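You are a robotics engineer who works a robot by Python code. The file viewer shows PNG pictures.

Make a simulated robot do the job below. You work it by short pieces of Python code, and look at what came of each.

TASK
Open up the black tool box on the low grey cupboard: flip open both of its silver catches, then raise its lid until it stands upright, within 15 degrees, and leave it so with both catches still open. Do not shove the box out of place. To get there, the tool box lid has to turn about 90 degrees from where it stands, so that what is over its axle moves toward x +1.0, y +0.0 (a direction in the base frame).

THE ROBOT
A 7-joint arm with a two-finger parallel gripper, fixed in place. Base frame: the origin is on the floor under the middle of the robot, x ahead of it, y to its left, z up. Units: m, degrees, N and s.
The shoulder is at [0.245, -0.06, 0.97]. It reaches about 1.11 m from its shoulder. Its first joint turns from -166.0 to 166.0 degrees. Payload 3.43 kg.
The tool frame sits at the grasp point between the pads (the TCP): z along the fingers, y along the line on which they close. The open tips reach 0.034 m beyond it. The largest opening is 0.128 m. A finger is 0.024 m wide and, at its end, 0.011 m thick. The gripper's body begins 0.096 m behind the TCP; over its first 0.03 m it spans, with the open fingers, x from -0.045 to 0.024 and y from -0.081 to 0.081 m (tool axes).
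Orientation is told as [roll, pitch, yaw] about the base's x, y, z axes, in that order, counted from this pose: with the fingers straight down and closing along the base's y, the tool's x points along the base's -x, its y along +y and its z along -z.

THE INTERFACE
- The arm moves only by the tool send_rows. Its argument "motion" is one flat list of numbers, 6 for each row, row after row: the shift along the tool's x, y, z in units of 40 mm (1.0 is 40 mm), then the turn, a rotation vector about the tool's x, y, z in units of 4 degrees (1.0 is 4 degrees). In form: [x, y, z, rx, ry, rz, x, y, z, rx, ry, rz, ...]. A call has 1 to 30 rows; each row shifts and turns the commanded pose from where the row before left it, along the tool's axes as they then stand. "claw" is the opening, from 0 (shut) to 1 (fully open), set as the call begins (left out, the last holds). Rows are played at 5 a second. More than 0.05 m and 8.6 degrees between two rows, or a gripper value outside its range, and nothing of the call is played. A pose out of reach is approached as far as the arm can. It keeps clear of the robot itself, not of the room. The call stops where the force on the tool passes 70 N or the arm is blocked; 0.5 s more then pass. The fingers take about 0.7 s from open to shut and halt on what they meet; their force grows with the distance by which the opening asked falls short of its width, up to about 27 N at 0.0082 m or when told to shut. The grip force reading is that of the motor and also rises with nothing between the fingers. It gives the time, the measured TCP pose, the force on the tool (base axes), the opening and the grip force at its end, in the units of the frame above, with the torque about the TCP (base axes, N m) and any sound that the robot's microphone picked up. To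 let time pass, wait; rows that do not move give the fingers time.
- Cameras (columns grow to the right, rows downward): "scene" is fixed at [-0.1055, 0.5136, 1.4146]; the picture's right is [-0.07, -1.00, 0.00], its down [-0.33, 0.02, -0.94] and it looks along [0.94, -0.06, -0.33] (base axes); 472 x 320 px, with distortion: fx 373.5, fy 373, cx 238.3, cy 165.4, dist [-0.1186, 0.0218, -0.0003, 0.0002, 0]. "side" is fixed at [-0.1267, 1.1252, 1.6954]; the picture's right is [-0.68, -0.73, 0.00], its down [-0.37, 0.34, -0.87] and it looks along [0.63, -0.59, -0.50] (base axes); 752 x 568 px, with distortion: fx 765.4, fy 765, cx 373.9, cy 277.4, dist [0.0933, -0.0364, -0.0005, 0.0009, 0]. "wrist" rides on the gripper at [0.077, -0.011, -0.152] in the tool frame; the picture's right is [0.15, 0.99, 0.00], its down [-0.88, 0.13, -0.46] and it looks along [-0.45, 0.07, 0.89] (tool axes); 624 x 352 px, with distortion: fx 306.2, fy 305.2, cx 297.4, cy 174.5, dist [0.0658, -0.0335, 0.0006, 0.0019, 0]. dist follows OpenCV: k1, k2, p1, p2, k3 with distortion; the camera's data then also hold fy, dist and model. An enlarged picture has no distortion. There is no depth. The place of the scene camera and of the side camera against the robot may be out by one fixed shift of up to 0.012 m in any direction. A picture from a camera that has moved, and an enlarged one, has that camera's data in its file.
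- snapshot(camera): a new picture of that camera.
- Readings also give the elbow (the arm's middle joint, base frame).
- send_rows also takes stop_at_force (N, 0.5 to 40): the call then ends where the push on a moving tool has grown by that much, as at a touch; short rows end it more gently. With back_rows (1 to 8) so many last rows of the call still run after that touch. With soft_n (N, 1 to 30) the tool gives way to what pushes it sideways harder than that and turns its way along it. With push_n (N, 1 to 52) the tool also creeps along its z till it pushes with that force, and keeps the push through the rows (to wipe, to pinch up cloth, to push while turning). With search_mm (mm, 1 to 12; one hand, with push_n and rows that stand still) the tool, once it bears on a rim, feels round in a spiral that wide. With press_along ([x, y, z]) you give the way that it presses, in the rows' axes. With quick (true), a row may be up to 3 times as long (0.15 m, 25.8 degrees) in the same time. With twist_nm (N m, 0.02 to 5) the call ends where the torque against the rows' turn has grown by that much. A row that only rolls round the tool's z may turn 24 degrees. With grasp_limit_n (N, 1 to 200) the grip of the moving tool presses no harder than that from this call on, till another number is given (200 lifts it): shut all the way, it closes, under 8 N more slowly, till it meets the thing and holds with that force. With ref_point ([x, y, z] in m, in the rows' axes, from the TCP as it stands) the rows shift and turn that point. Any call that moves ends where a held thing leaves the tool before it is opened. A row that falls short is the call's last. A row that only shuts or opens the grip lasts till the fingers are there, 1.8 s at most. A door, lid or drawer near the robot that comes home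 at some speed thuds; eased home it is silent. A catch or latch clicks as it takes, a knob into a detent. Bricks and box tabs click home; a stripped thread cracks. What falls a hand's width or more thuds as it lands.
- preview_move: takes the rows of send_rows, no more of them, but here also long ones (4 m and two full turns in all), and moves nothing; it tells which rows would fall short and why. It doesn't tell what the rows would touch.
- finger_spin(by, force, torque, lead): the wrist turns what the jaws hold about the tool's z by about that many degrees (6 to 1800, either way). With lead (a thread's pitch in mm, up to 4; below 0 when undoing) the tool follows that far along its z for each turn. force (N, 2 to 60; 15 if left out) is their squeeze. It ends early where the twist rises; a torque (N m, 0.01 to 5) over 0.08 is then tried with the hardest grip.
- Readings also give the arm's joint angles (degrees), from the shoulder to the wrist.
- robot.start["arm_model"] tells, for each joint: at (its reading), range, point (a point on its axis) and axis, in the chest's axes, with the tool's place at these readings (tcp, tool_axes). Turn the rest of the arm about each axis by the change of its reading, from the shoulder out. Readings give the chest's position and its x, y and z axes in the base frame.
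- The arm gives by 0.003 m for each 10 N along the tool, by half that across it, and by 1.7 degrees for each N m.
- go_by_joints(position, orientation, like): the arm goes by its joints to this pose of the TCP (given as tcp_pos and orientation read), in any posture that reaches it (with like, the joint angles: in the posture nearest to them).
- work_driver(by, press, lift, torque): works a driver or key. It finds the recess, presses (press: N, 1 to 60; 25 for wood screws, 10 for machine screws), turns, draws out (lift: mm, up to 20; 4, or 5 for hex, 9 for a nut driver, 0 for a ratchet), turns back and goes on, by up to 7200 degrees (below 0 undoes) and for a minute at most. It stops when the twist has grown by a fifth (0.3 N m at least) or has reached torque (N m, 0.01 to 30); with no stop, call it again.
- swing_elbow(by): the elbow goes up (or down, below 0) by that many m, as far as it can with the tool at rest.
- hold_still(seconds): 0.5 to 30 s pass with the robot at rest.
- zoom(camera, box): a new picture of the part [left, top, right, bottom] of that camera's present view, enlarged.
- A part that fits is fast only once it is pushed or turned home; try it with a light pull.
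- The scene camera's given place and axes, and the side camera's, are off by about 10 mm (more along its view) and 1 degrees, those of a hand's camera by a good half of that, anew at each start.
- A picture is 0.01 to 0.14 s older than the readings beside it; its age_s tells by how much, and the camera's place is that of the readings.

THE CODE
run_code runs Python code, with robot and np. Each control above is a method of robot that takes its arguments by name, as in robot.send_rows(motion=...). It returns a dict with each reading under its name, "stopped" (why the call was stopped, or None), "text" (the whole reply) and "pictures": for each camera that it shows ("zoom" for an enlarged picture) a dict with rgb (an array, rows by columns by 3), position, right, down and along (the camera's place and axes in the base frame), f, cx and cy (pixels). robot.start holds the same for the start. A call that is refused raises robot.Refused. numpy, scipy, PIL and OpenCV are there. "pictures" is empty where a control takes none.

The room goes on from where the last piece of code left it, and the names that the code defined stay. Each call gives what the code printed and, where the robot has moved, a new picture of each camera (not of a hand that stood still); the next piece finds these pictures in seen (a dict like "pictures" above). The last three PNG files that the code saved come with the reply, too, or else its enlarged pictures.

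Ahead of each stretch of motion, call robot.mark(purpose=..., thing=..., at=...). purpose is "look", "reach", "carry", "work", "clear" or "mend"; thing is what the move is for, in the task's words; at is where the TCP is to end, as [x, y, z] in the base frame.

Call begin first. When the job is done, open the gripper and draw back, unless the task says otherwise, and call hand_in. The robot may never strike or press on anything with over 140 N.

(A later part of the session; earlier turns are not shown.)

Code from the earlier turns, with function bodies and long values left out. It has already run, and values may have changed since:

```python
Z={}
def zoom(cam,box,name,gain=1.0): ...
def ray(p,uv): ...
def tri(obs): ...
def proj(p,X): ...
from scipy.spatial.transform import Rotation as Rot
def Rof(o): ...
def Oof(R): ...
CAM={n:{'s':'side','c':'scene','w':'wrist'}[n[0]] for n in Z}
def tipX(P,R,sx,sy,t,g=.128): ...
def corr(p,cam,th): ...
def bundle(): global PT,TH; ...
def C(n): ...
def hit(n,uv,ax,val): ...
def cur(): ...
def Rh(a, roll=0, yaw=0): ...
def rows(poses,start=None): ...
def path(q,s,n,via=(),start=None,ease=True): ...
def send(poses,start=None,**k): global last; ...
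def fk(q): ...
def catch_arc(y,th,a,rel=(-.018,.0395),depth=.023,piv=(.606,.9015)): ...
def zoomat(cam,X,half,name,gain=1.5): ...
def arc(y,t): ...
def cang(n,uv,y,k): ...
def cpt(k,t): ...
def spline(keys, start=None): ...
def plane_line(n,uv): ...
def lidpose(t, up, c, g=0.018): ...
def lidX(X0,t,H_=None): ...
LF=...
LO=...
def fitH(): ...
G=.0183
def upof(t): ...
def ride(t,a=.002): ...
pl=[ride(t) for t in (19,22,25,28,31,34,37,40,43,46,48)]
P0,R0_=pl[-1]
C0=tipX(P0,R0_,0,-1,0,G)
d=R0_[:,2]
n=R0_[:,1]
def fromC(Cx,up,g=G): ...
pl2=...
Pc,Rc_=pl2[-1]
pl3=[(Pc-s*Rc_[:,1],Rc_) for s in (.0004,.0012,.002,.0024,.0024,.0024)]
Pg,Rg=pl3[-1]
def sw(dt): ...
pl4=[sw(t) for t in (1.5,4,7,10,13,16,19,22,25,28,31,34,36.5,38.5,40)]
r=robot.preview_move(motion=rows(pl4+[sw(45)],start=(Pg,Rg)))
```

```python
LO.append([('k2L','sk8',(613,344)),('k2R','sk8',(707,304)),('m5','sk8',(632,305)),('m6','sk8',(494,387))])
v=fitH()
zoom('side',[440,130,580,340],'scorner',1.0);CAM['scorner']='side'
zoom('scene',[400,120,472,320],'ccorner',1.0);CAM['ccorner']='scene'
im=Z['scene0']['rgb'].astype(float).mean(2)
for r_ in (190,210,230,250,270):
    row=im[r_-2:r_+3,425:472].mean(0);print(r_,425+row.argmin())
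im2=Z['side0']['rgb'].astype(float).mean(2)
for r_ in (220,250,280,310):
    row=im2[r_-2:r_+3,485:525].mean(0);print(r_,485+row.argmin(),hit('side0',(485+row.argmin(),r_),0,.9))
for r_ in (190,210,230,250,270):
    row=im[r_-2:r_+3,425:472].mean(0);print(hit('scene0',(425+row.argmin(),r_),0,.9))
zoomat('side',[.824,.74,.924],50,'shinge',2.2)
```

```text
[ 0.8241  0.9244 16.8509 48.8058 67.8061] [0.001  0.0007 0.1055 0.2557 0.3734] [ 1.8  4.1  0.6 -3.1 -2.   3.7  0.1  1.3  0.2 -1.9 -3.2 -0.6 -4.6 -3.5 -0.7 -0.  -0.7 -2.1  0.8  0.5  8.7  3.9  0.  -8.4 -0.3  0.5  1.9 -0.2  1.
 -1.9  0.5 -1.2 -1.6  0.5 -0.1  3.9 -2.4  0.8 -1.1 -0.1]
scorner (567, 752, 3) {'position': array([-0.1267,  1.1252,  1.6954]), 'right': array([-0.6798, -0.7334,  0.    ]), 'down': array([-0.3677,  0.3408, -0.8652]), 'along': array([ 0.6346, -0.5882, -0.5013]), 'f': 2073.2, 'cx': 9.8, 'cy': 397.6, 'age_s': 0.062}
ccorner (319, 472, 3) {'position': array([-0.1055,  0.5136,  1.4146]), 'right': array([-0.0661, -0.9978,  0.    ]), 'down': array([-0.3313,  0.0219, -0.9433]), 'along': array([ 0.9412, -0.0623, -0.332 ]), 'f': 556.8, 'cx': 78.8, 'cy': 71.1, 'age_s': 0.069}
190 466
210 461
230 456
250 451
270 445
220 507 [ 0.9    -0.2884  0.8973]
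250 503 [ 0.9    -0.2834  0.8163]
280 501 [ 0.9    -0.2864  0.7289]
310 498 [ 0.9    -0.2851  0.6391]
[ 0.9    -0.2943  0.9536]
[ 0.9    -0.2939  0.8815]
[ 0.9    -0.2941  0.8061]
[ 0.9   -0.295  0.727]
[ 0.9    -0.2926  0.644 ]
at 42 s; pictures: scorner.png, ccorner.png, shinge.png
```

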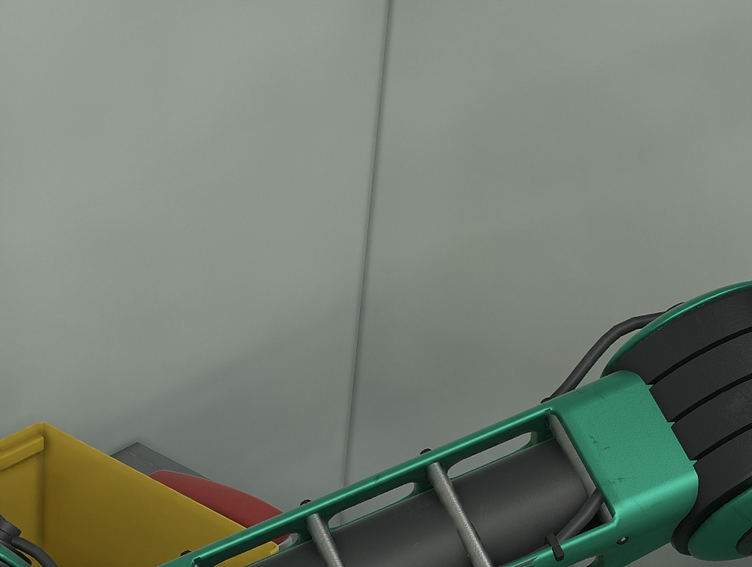

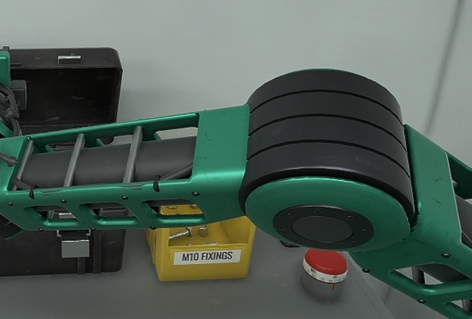

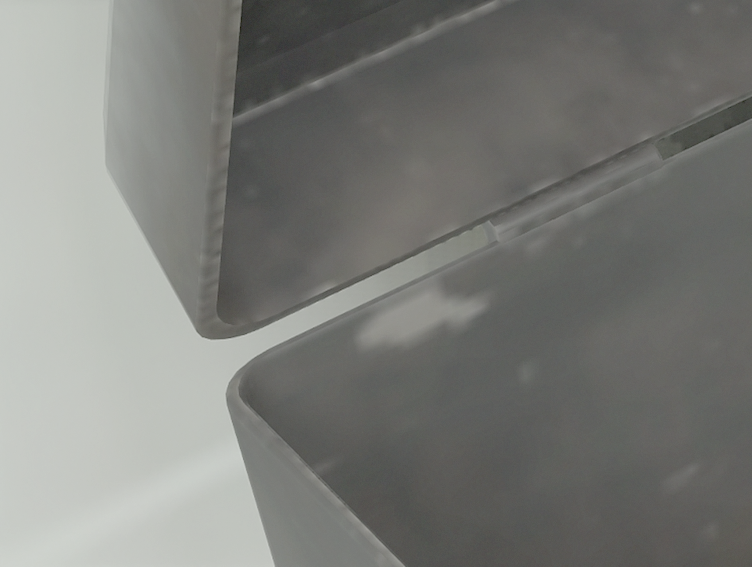

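```python
H=np.array([.8252,.580,.9243]);Pg,Rg=cur()
def sw2(dt):
    p,r=sw(dt);u=(p-H)*[1,0,1];return p+u/np.linalg.norm(u)*.0004,r
pl5=[sw2(t) for t in (2,5,8,11,14,16.5,18.5,20,21,21.6)]
r=robot.preview_move(motion=rows(pl5));print(r['text'])
if 'every row' in r['text']:
    robot.mark(purpose='work',thing='tool box lid',at=list(pl5[-1][0]))
    send(pl5,stop_at_force=9);print(pl5[-1][0])
    zoomat('side',lidX([.612,.66,.932],89),70,'sk10',1.8)
    zoomat('side',[.824,.74,.924],50,'shinge2',2.2)
    zoomat('wrist',cur()[0]+.02*cur()[1][:,2],90,'wl10',2.0)
    for t in (86,88,90,92):print(t,[proj(C('sk10'),lidX(LF[k],t)).round() for k in('k1L','k1R')])
```

```text
every row is in reach
time: 45.5
tcp_pos: [0.8101, 0.5783, 1.1403]
orientation: [66.4, 0.1, -89.9]
contact_force: [0.3, 1.2, 4.9]
moment: [-0.07, -0.1, 0.05]
finger_gap: 0.0132
grip_force: 3.7
joint angles: [-84.7, 46.5, -36.3, 61.5, 40.8, 34.7, 119.1]
elbow: [0.3032, 0.2892, 1.2582]
joints allow a turn about the tool's z of: [80.0, -360.0]
chest position: [0.2574, -0.0004, 0.9665]
chest axes: [[0.9999, 0.0, -0.0136], [0.0, 1.0, 0.0], [0.0136, 0.0, 0.9999]]
[0.809  0.5796 1.1404]
86 [array([250., 352.]), array([353., 298.])]
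88 [array([237., 342.]), array([340., 288.])]
90 [array([224., 332.]), array([327., 280.])]
92 [array([211., 324.]), array([314., 272.])]
at 45 s; pictures: scene, wrist, side, sk10.png, shinge2.png, wl10.png
```

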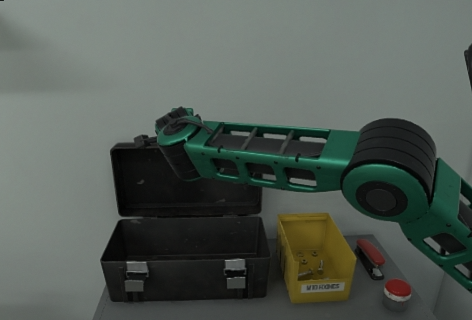

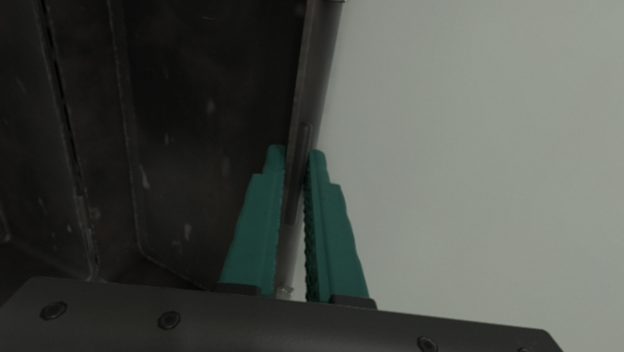

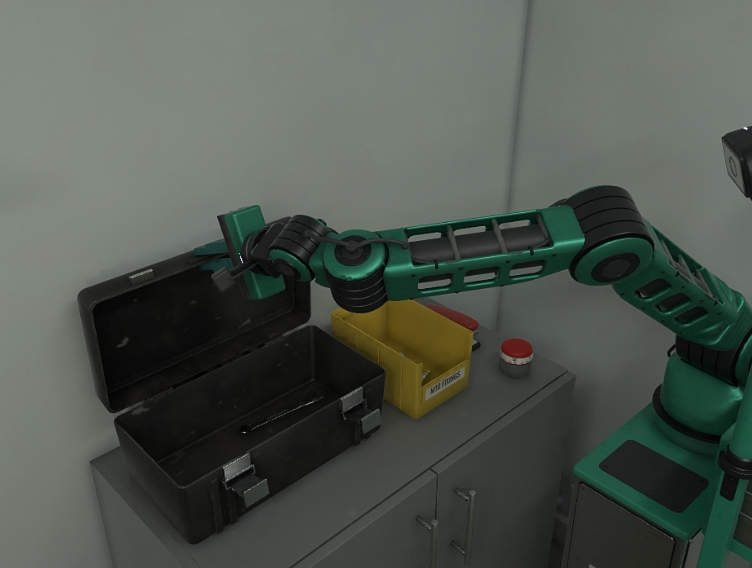

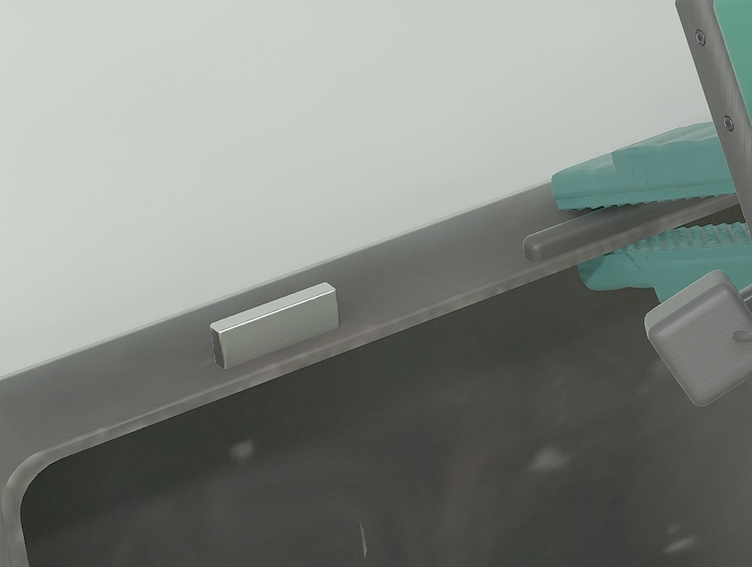

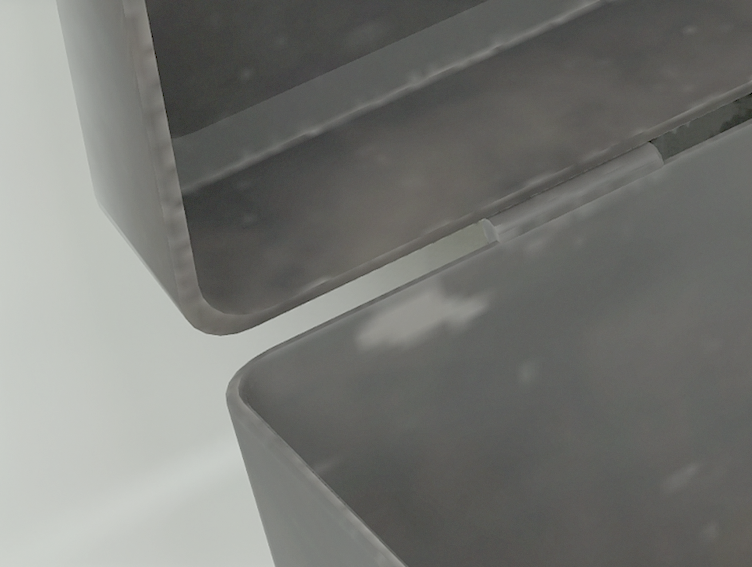

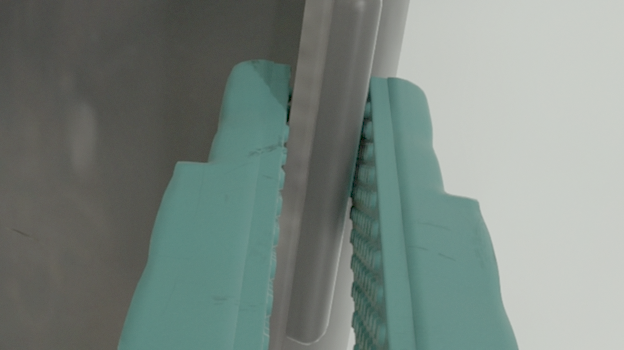

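```python
robot.mark(purpose='clear',thing='tool box lid',at=list(cur()[0]))
last=robot.send_rows(motion=[0]*6,claw=.24);print(last['text'])
zoomat('side',lidX([.612,.66,.932],89),70,'sk11',1.8)
zoomat('wrist',cur()[0]+.02*cur()[1][:,2],90,'wl11',2.0)
for t in (88,90,92,94,96,98):print(t,[proj(C('sk11'),lidX(LF[k],t)).round() for k in('k1L','k1R')])
```

```text
time: 46.9
tcp_pos: [0.8118, 0.5776, 1.1396]
orientation: [66.0, 0.1, -89.9]
contact_force: [0.3, 0.2, -0.2]
mean force: [0.54, 1.75, 1.46]
moment: [0.01, 0.01, 0.0]
finger_gap: 0.0302
grip_force: 0.1
joint angles: [-84.5, 46.3, -36.1, 61.6, 40.7, 34.7, 119.0]
elbow: [0.3034, 0.2907, 1.261]
joints allow a turn about the tool's z of: [80.0, -360.0]
chest position: [0.2576, -0.0004, 0.9665]
chest axes: [[0.9999, 0.0, -0.0137], [0.0, 1.0, -0.0001], [0.0137, 0.0001, 0.9999]]
88 [array([237., 342.]), array([340., 288.])]
90 [array([224., 332.]), array([327., 280.])]
92 [array([211., 324.]), array([314., 272.])]
94 [array([199., 316.]), array([301., 265.])]
96 [array([187., 309.]), array([288., 259.])]
98 [array([175., 304.]), array([276., 253.])]
at 47 s; pictures: scene, wrist, side, sk11.png, wl11.png
```

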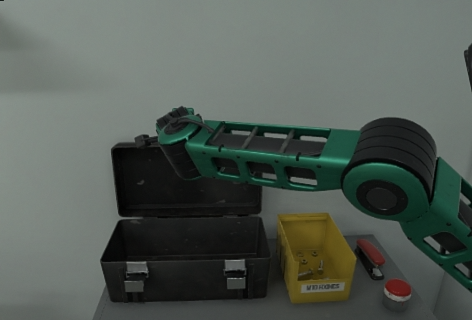

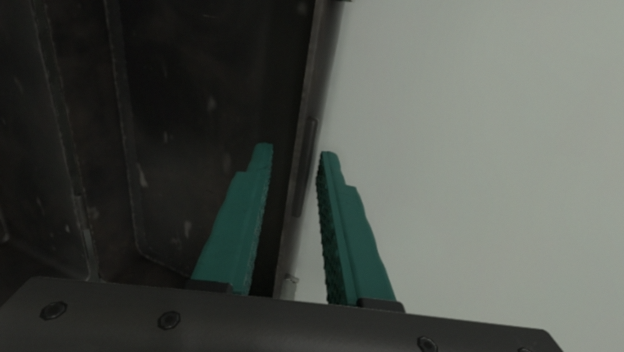

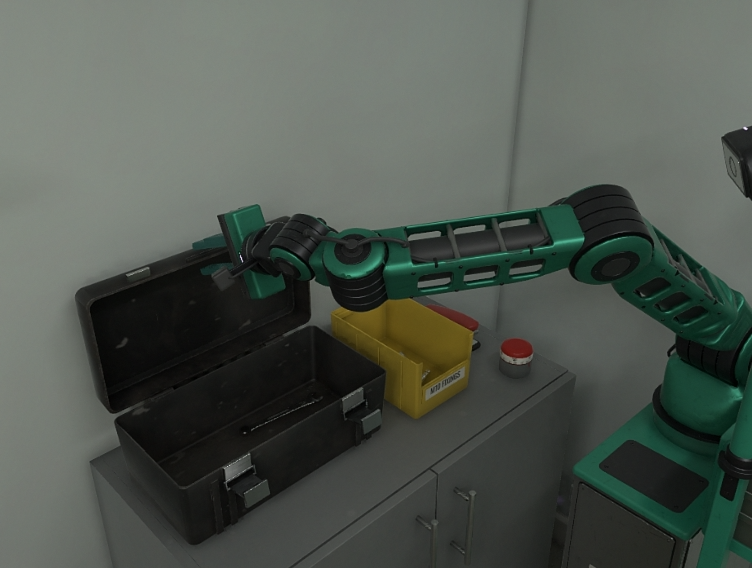

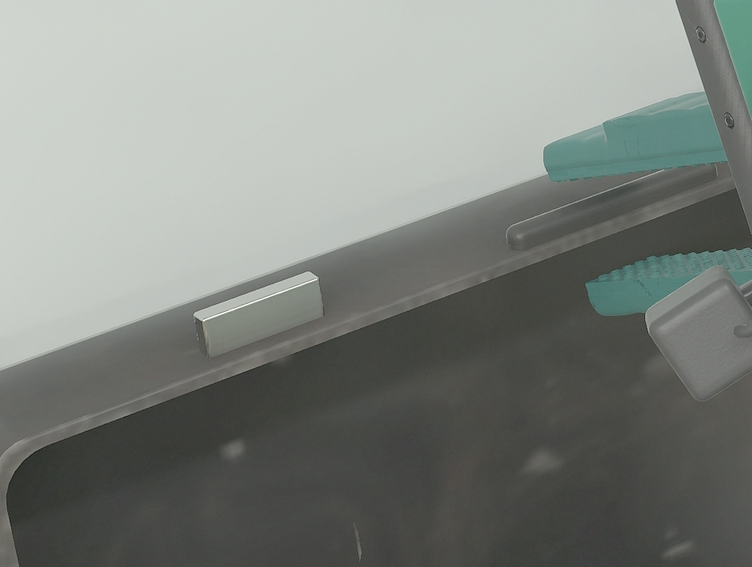

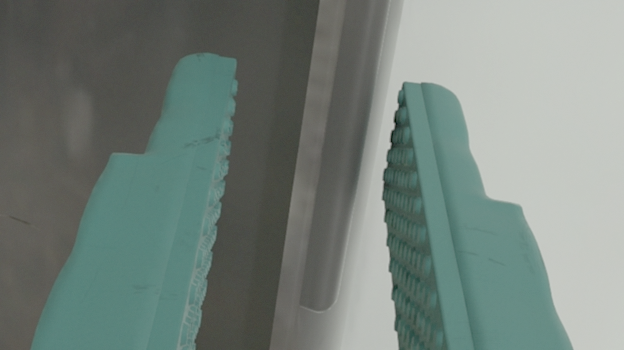

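```python
P,R=cur();out=P-.17*R[:,2]
pl6=path(out,R,7)
r=robot.preview_move(motion=rows(pl6));print(r['text'])
robot.mark(purpose='clear',thing='tool box lid',at=list(out))
send(pl6,claw=1)
zoomat('side',lidX([.612,.58,.932],92),120,'sk12',1.8)
for t in (90,92,94,96):print(t,[proj(C('sk12'),lidX(LF[k],t)).round() for k in('k1L','k1R','k2L','k2R')])
zoom('side',[80,290,410,560],'s0end',1.5)
zoom('scene',[90,185,290,315],'c0end',1.5)
```

```text
every row is in reach
time: 48.8
tcp_pos: [0.6539, 0.5808, 1.2063]
orientation: [66.2, -0.1, -89.9]
contact_force: [0.3, 0.7, 0.8]
moment: [-0.03, 0.0, -0.02]
finger_gap: 0.1277
grip_force: 0.0
joint angles: [-102.0, 40.8, -41.4, 65.4, 53.6, 41.6, 113.0]
elbow: [0.2054, 0.2606, 1.2953]
joints allow a turn about the tool's z of: [70.0, -30.0]
chest position: [0.2575, -0.0003, 0.9665]
chest axes: [[0.9999, 0.0, -0.0136], [0.0, 1.0, -0.0001], [0.0136, 0.0001, 0.9999]]
90 [array([155., 370.]), array([215., 339.]), array([538., 227.]), array([594., 208.])]
92 [array([148., 365.]), array([208., 334.]), array([530., 223.]), array([585., 204.])]
94 [array([141., 360.]), array([200., 330.]), array([522., 220.]), array([577., 201.])]
96 [array([134., 356.]), array([193., 327.]), array([514., 217.]), array([569., 198.])]
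s0end (567, 752, 3) {'position': array([-0.1267,  1.1252,  1.6954]), 'right': array([-0.6798, -0.7334,  0.    ]), 'down': array([-0.3677,  0.3408, -0.8652]), 'along': array([ 0.6346, -0.5882, -0.5013]), 'f': 1625.8, 'cx': 646.2, 'cy': -26.7, 'age_s': 0.058}
c0end (319, 472, 3) {'position': array([-0.1055,  0.5136,  1.4146]), 'right': array([-0.0661, -0.9978,  0.    ]), 'down': array([-0.3313,  0.0219, -0.9433]), 'along': array([ 0.9412, -0.0623, -0.332 ]), 'f': 851.0, 'cx': 351.5, 'cy': -40.6, 'age_s': 0.065}
at 49 s; pictures: scene, wrist, side, sk12.png, s0end.png, c0end.png
```

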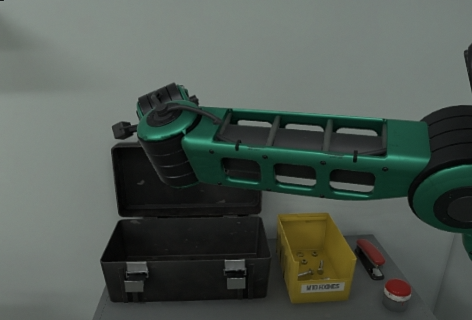

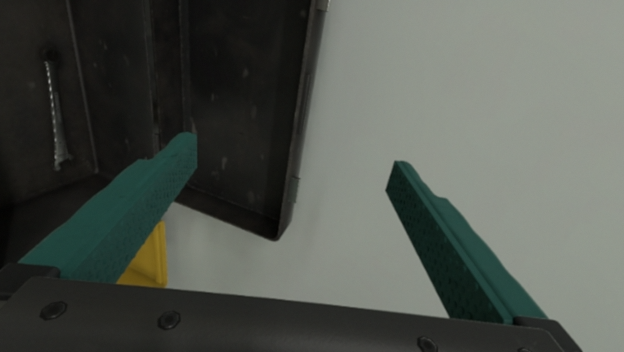

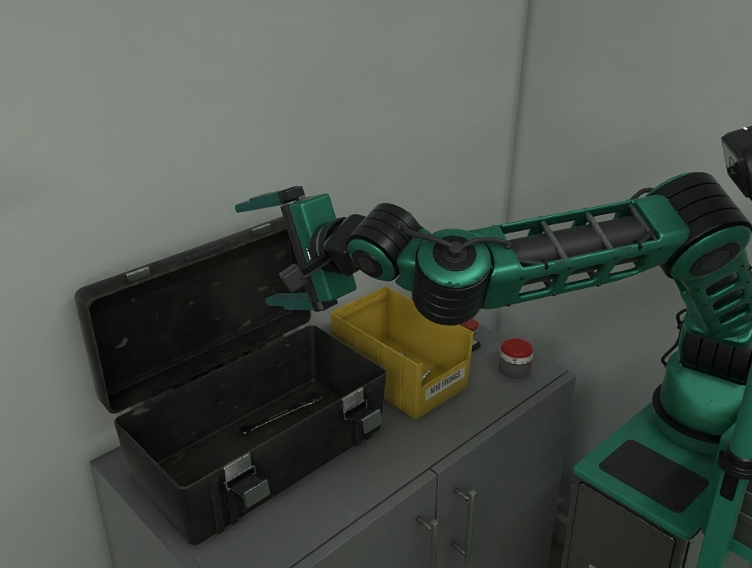

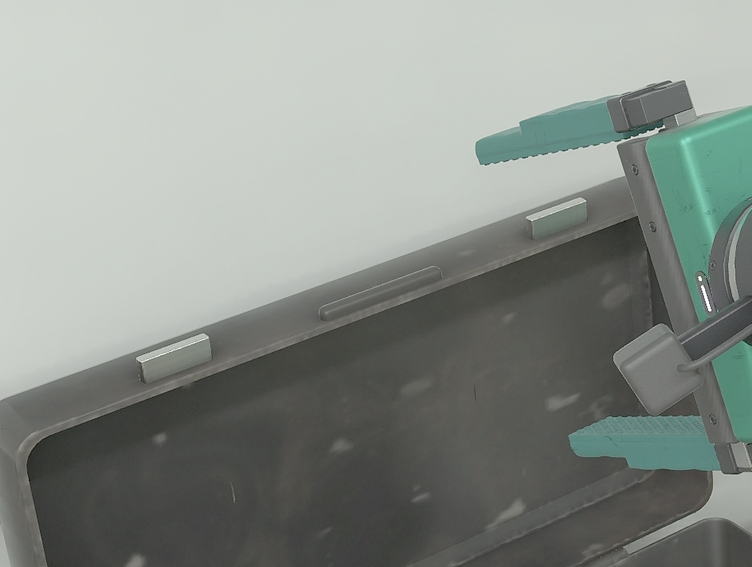

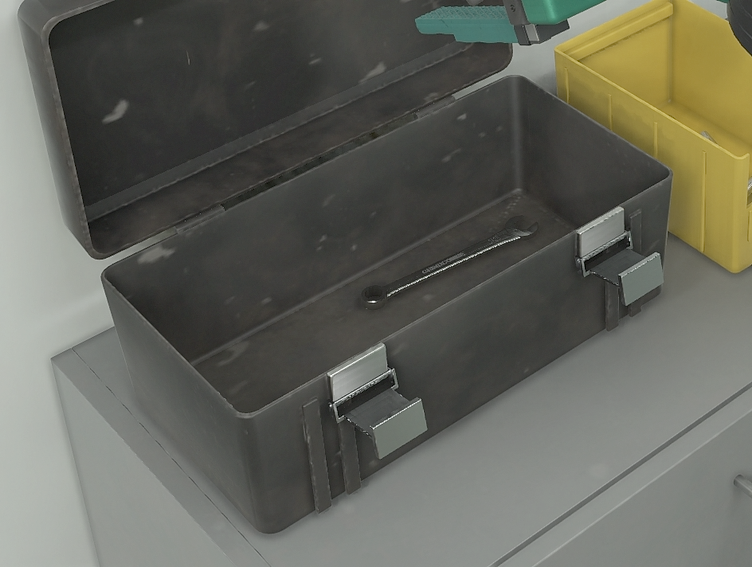

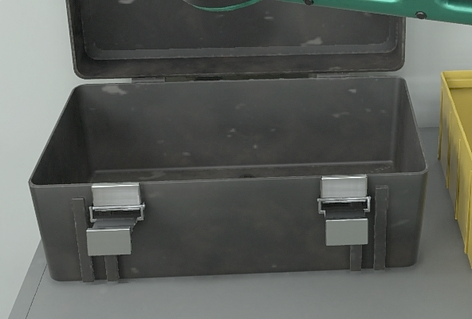

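Request:
hand_in()

```text
Handed in.
```

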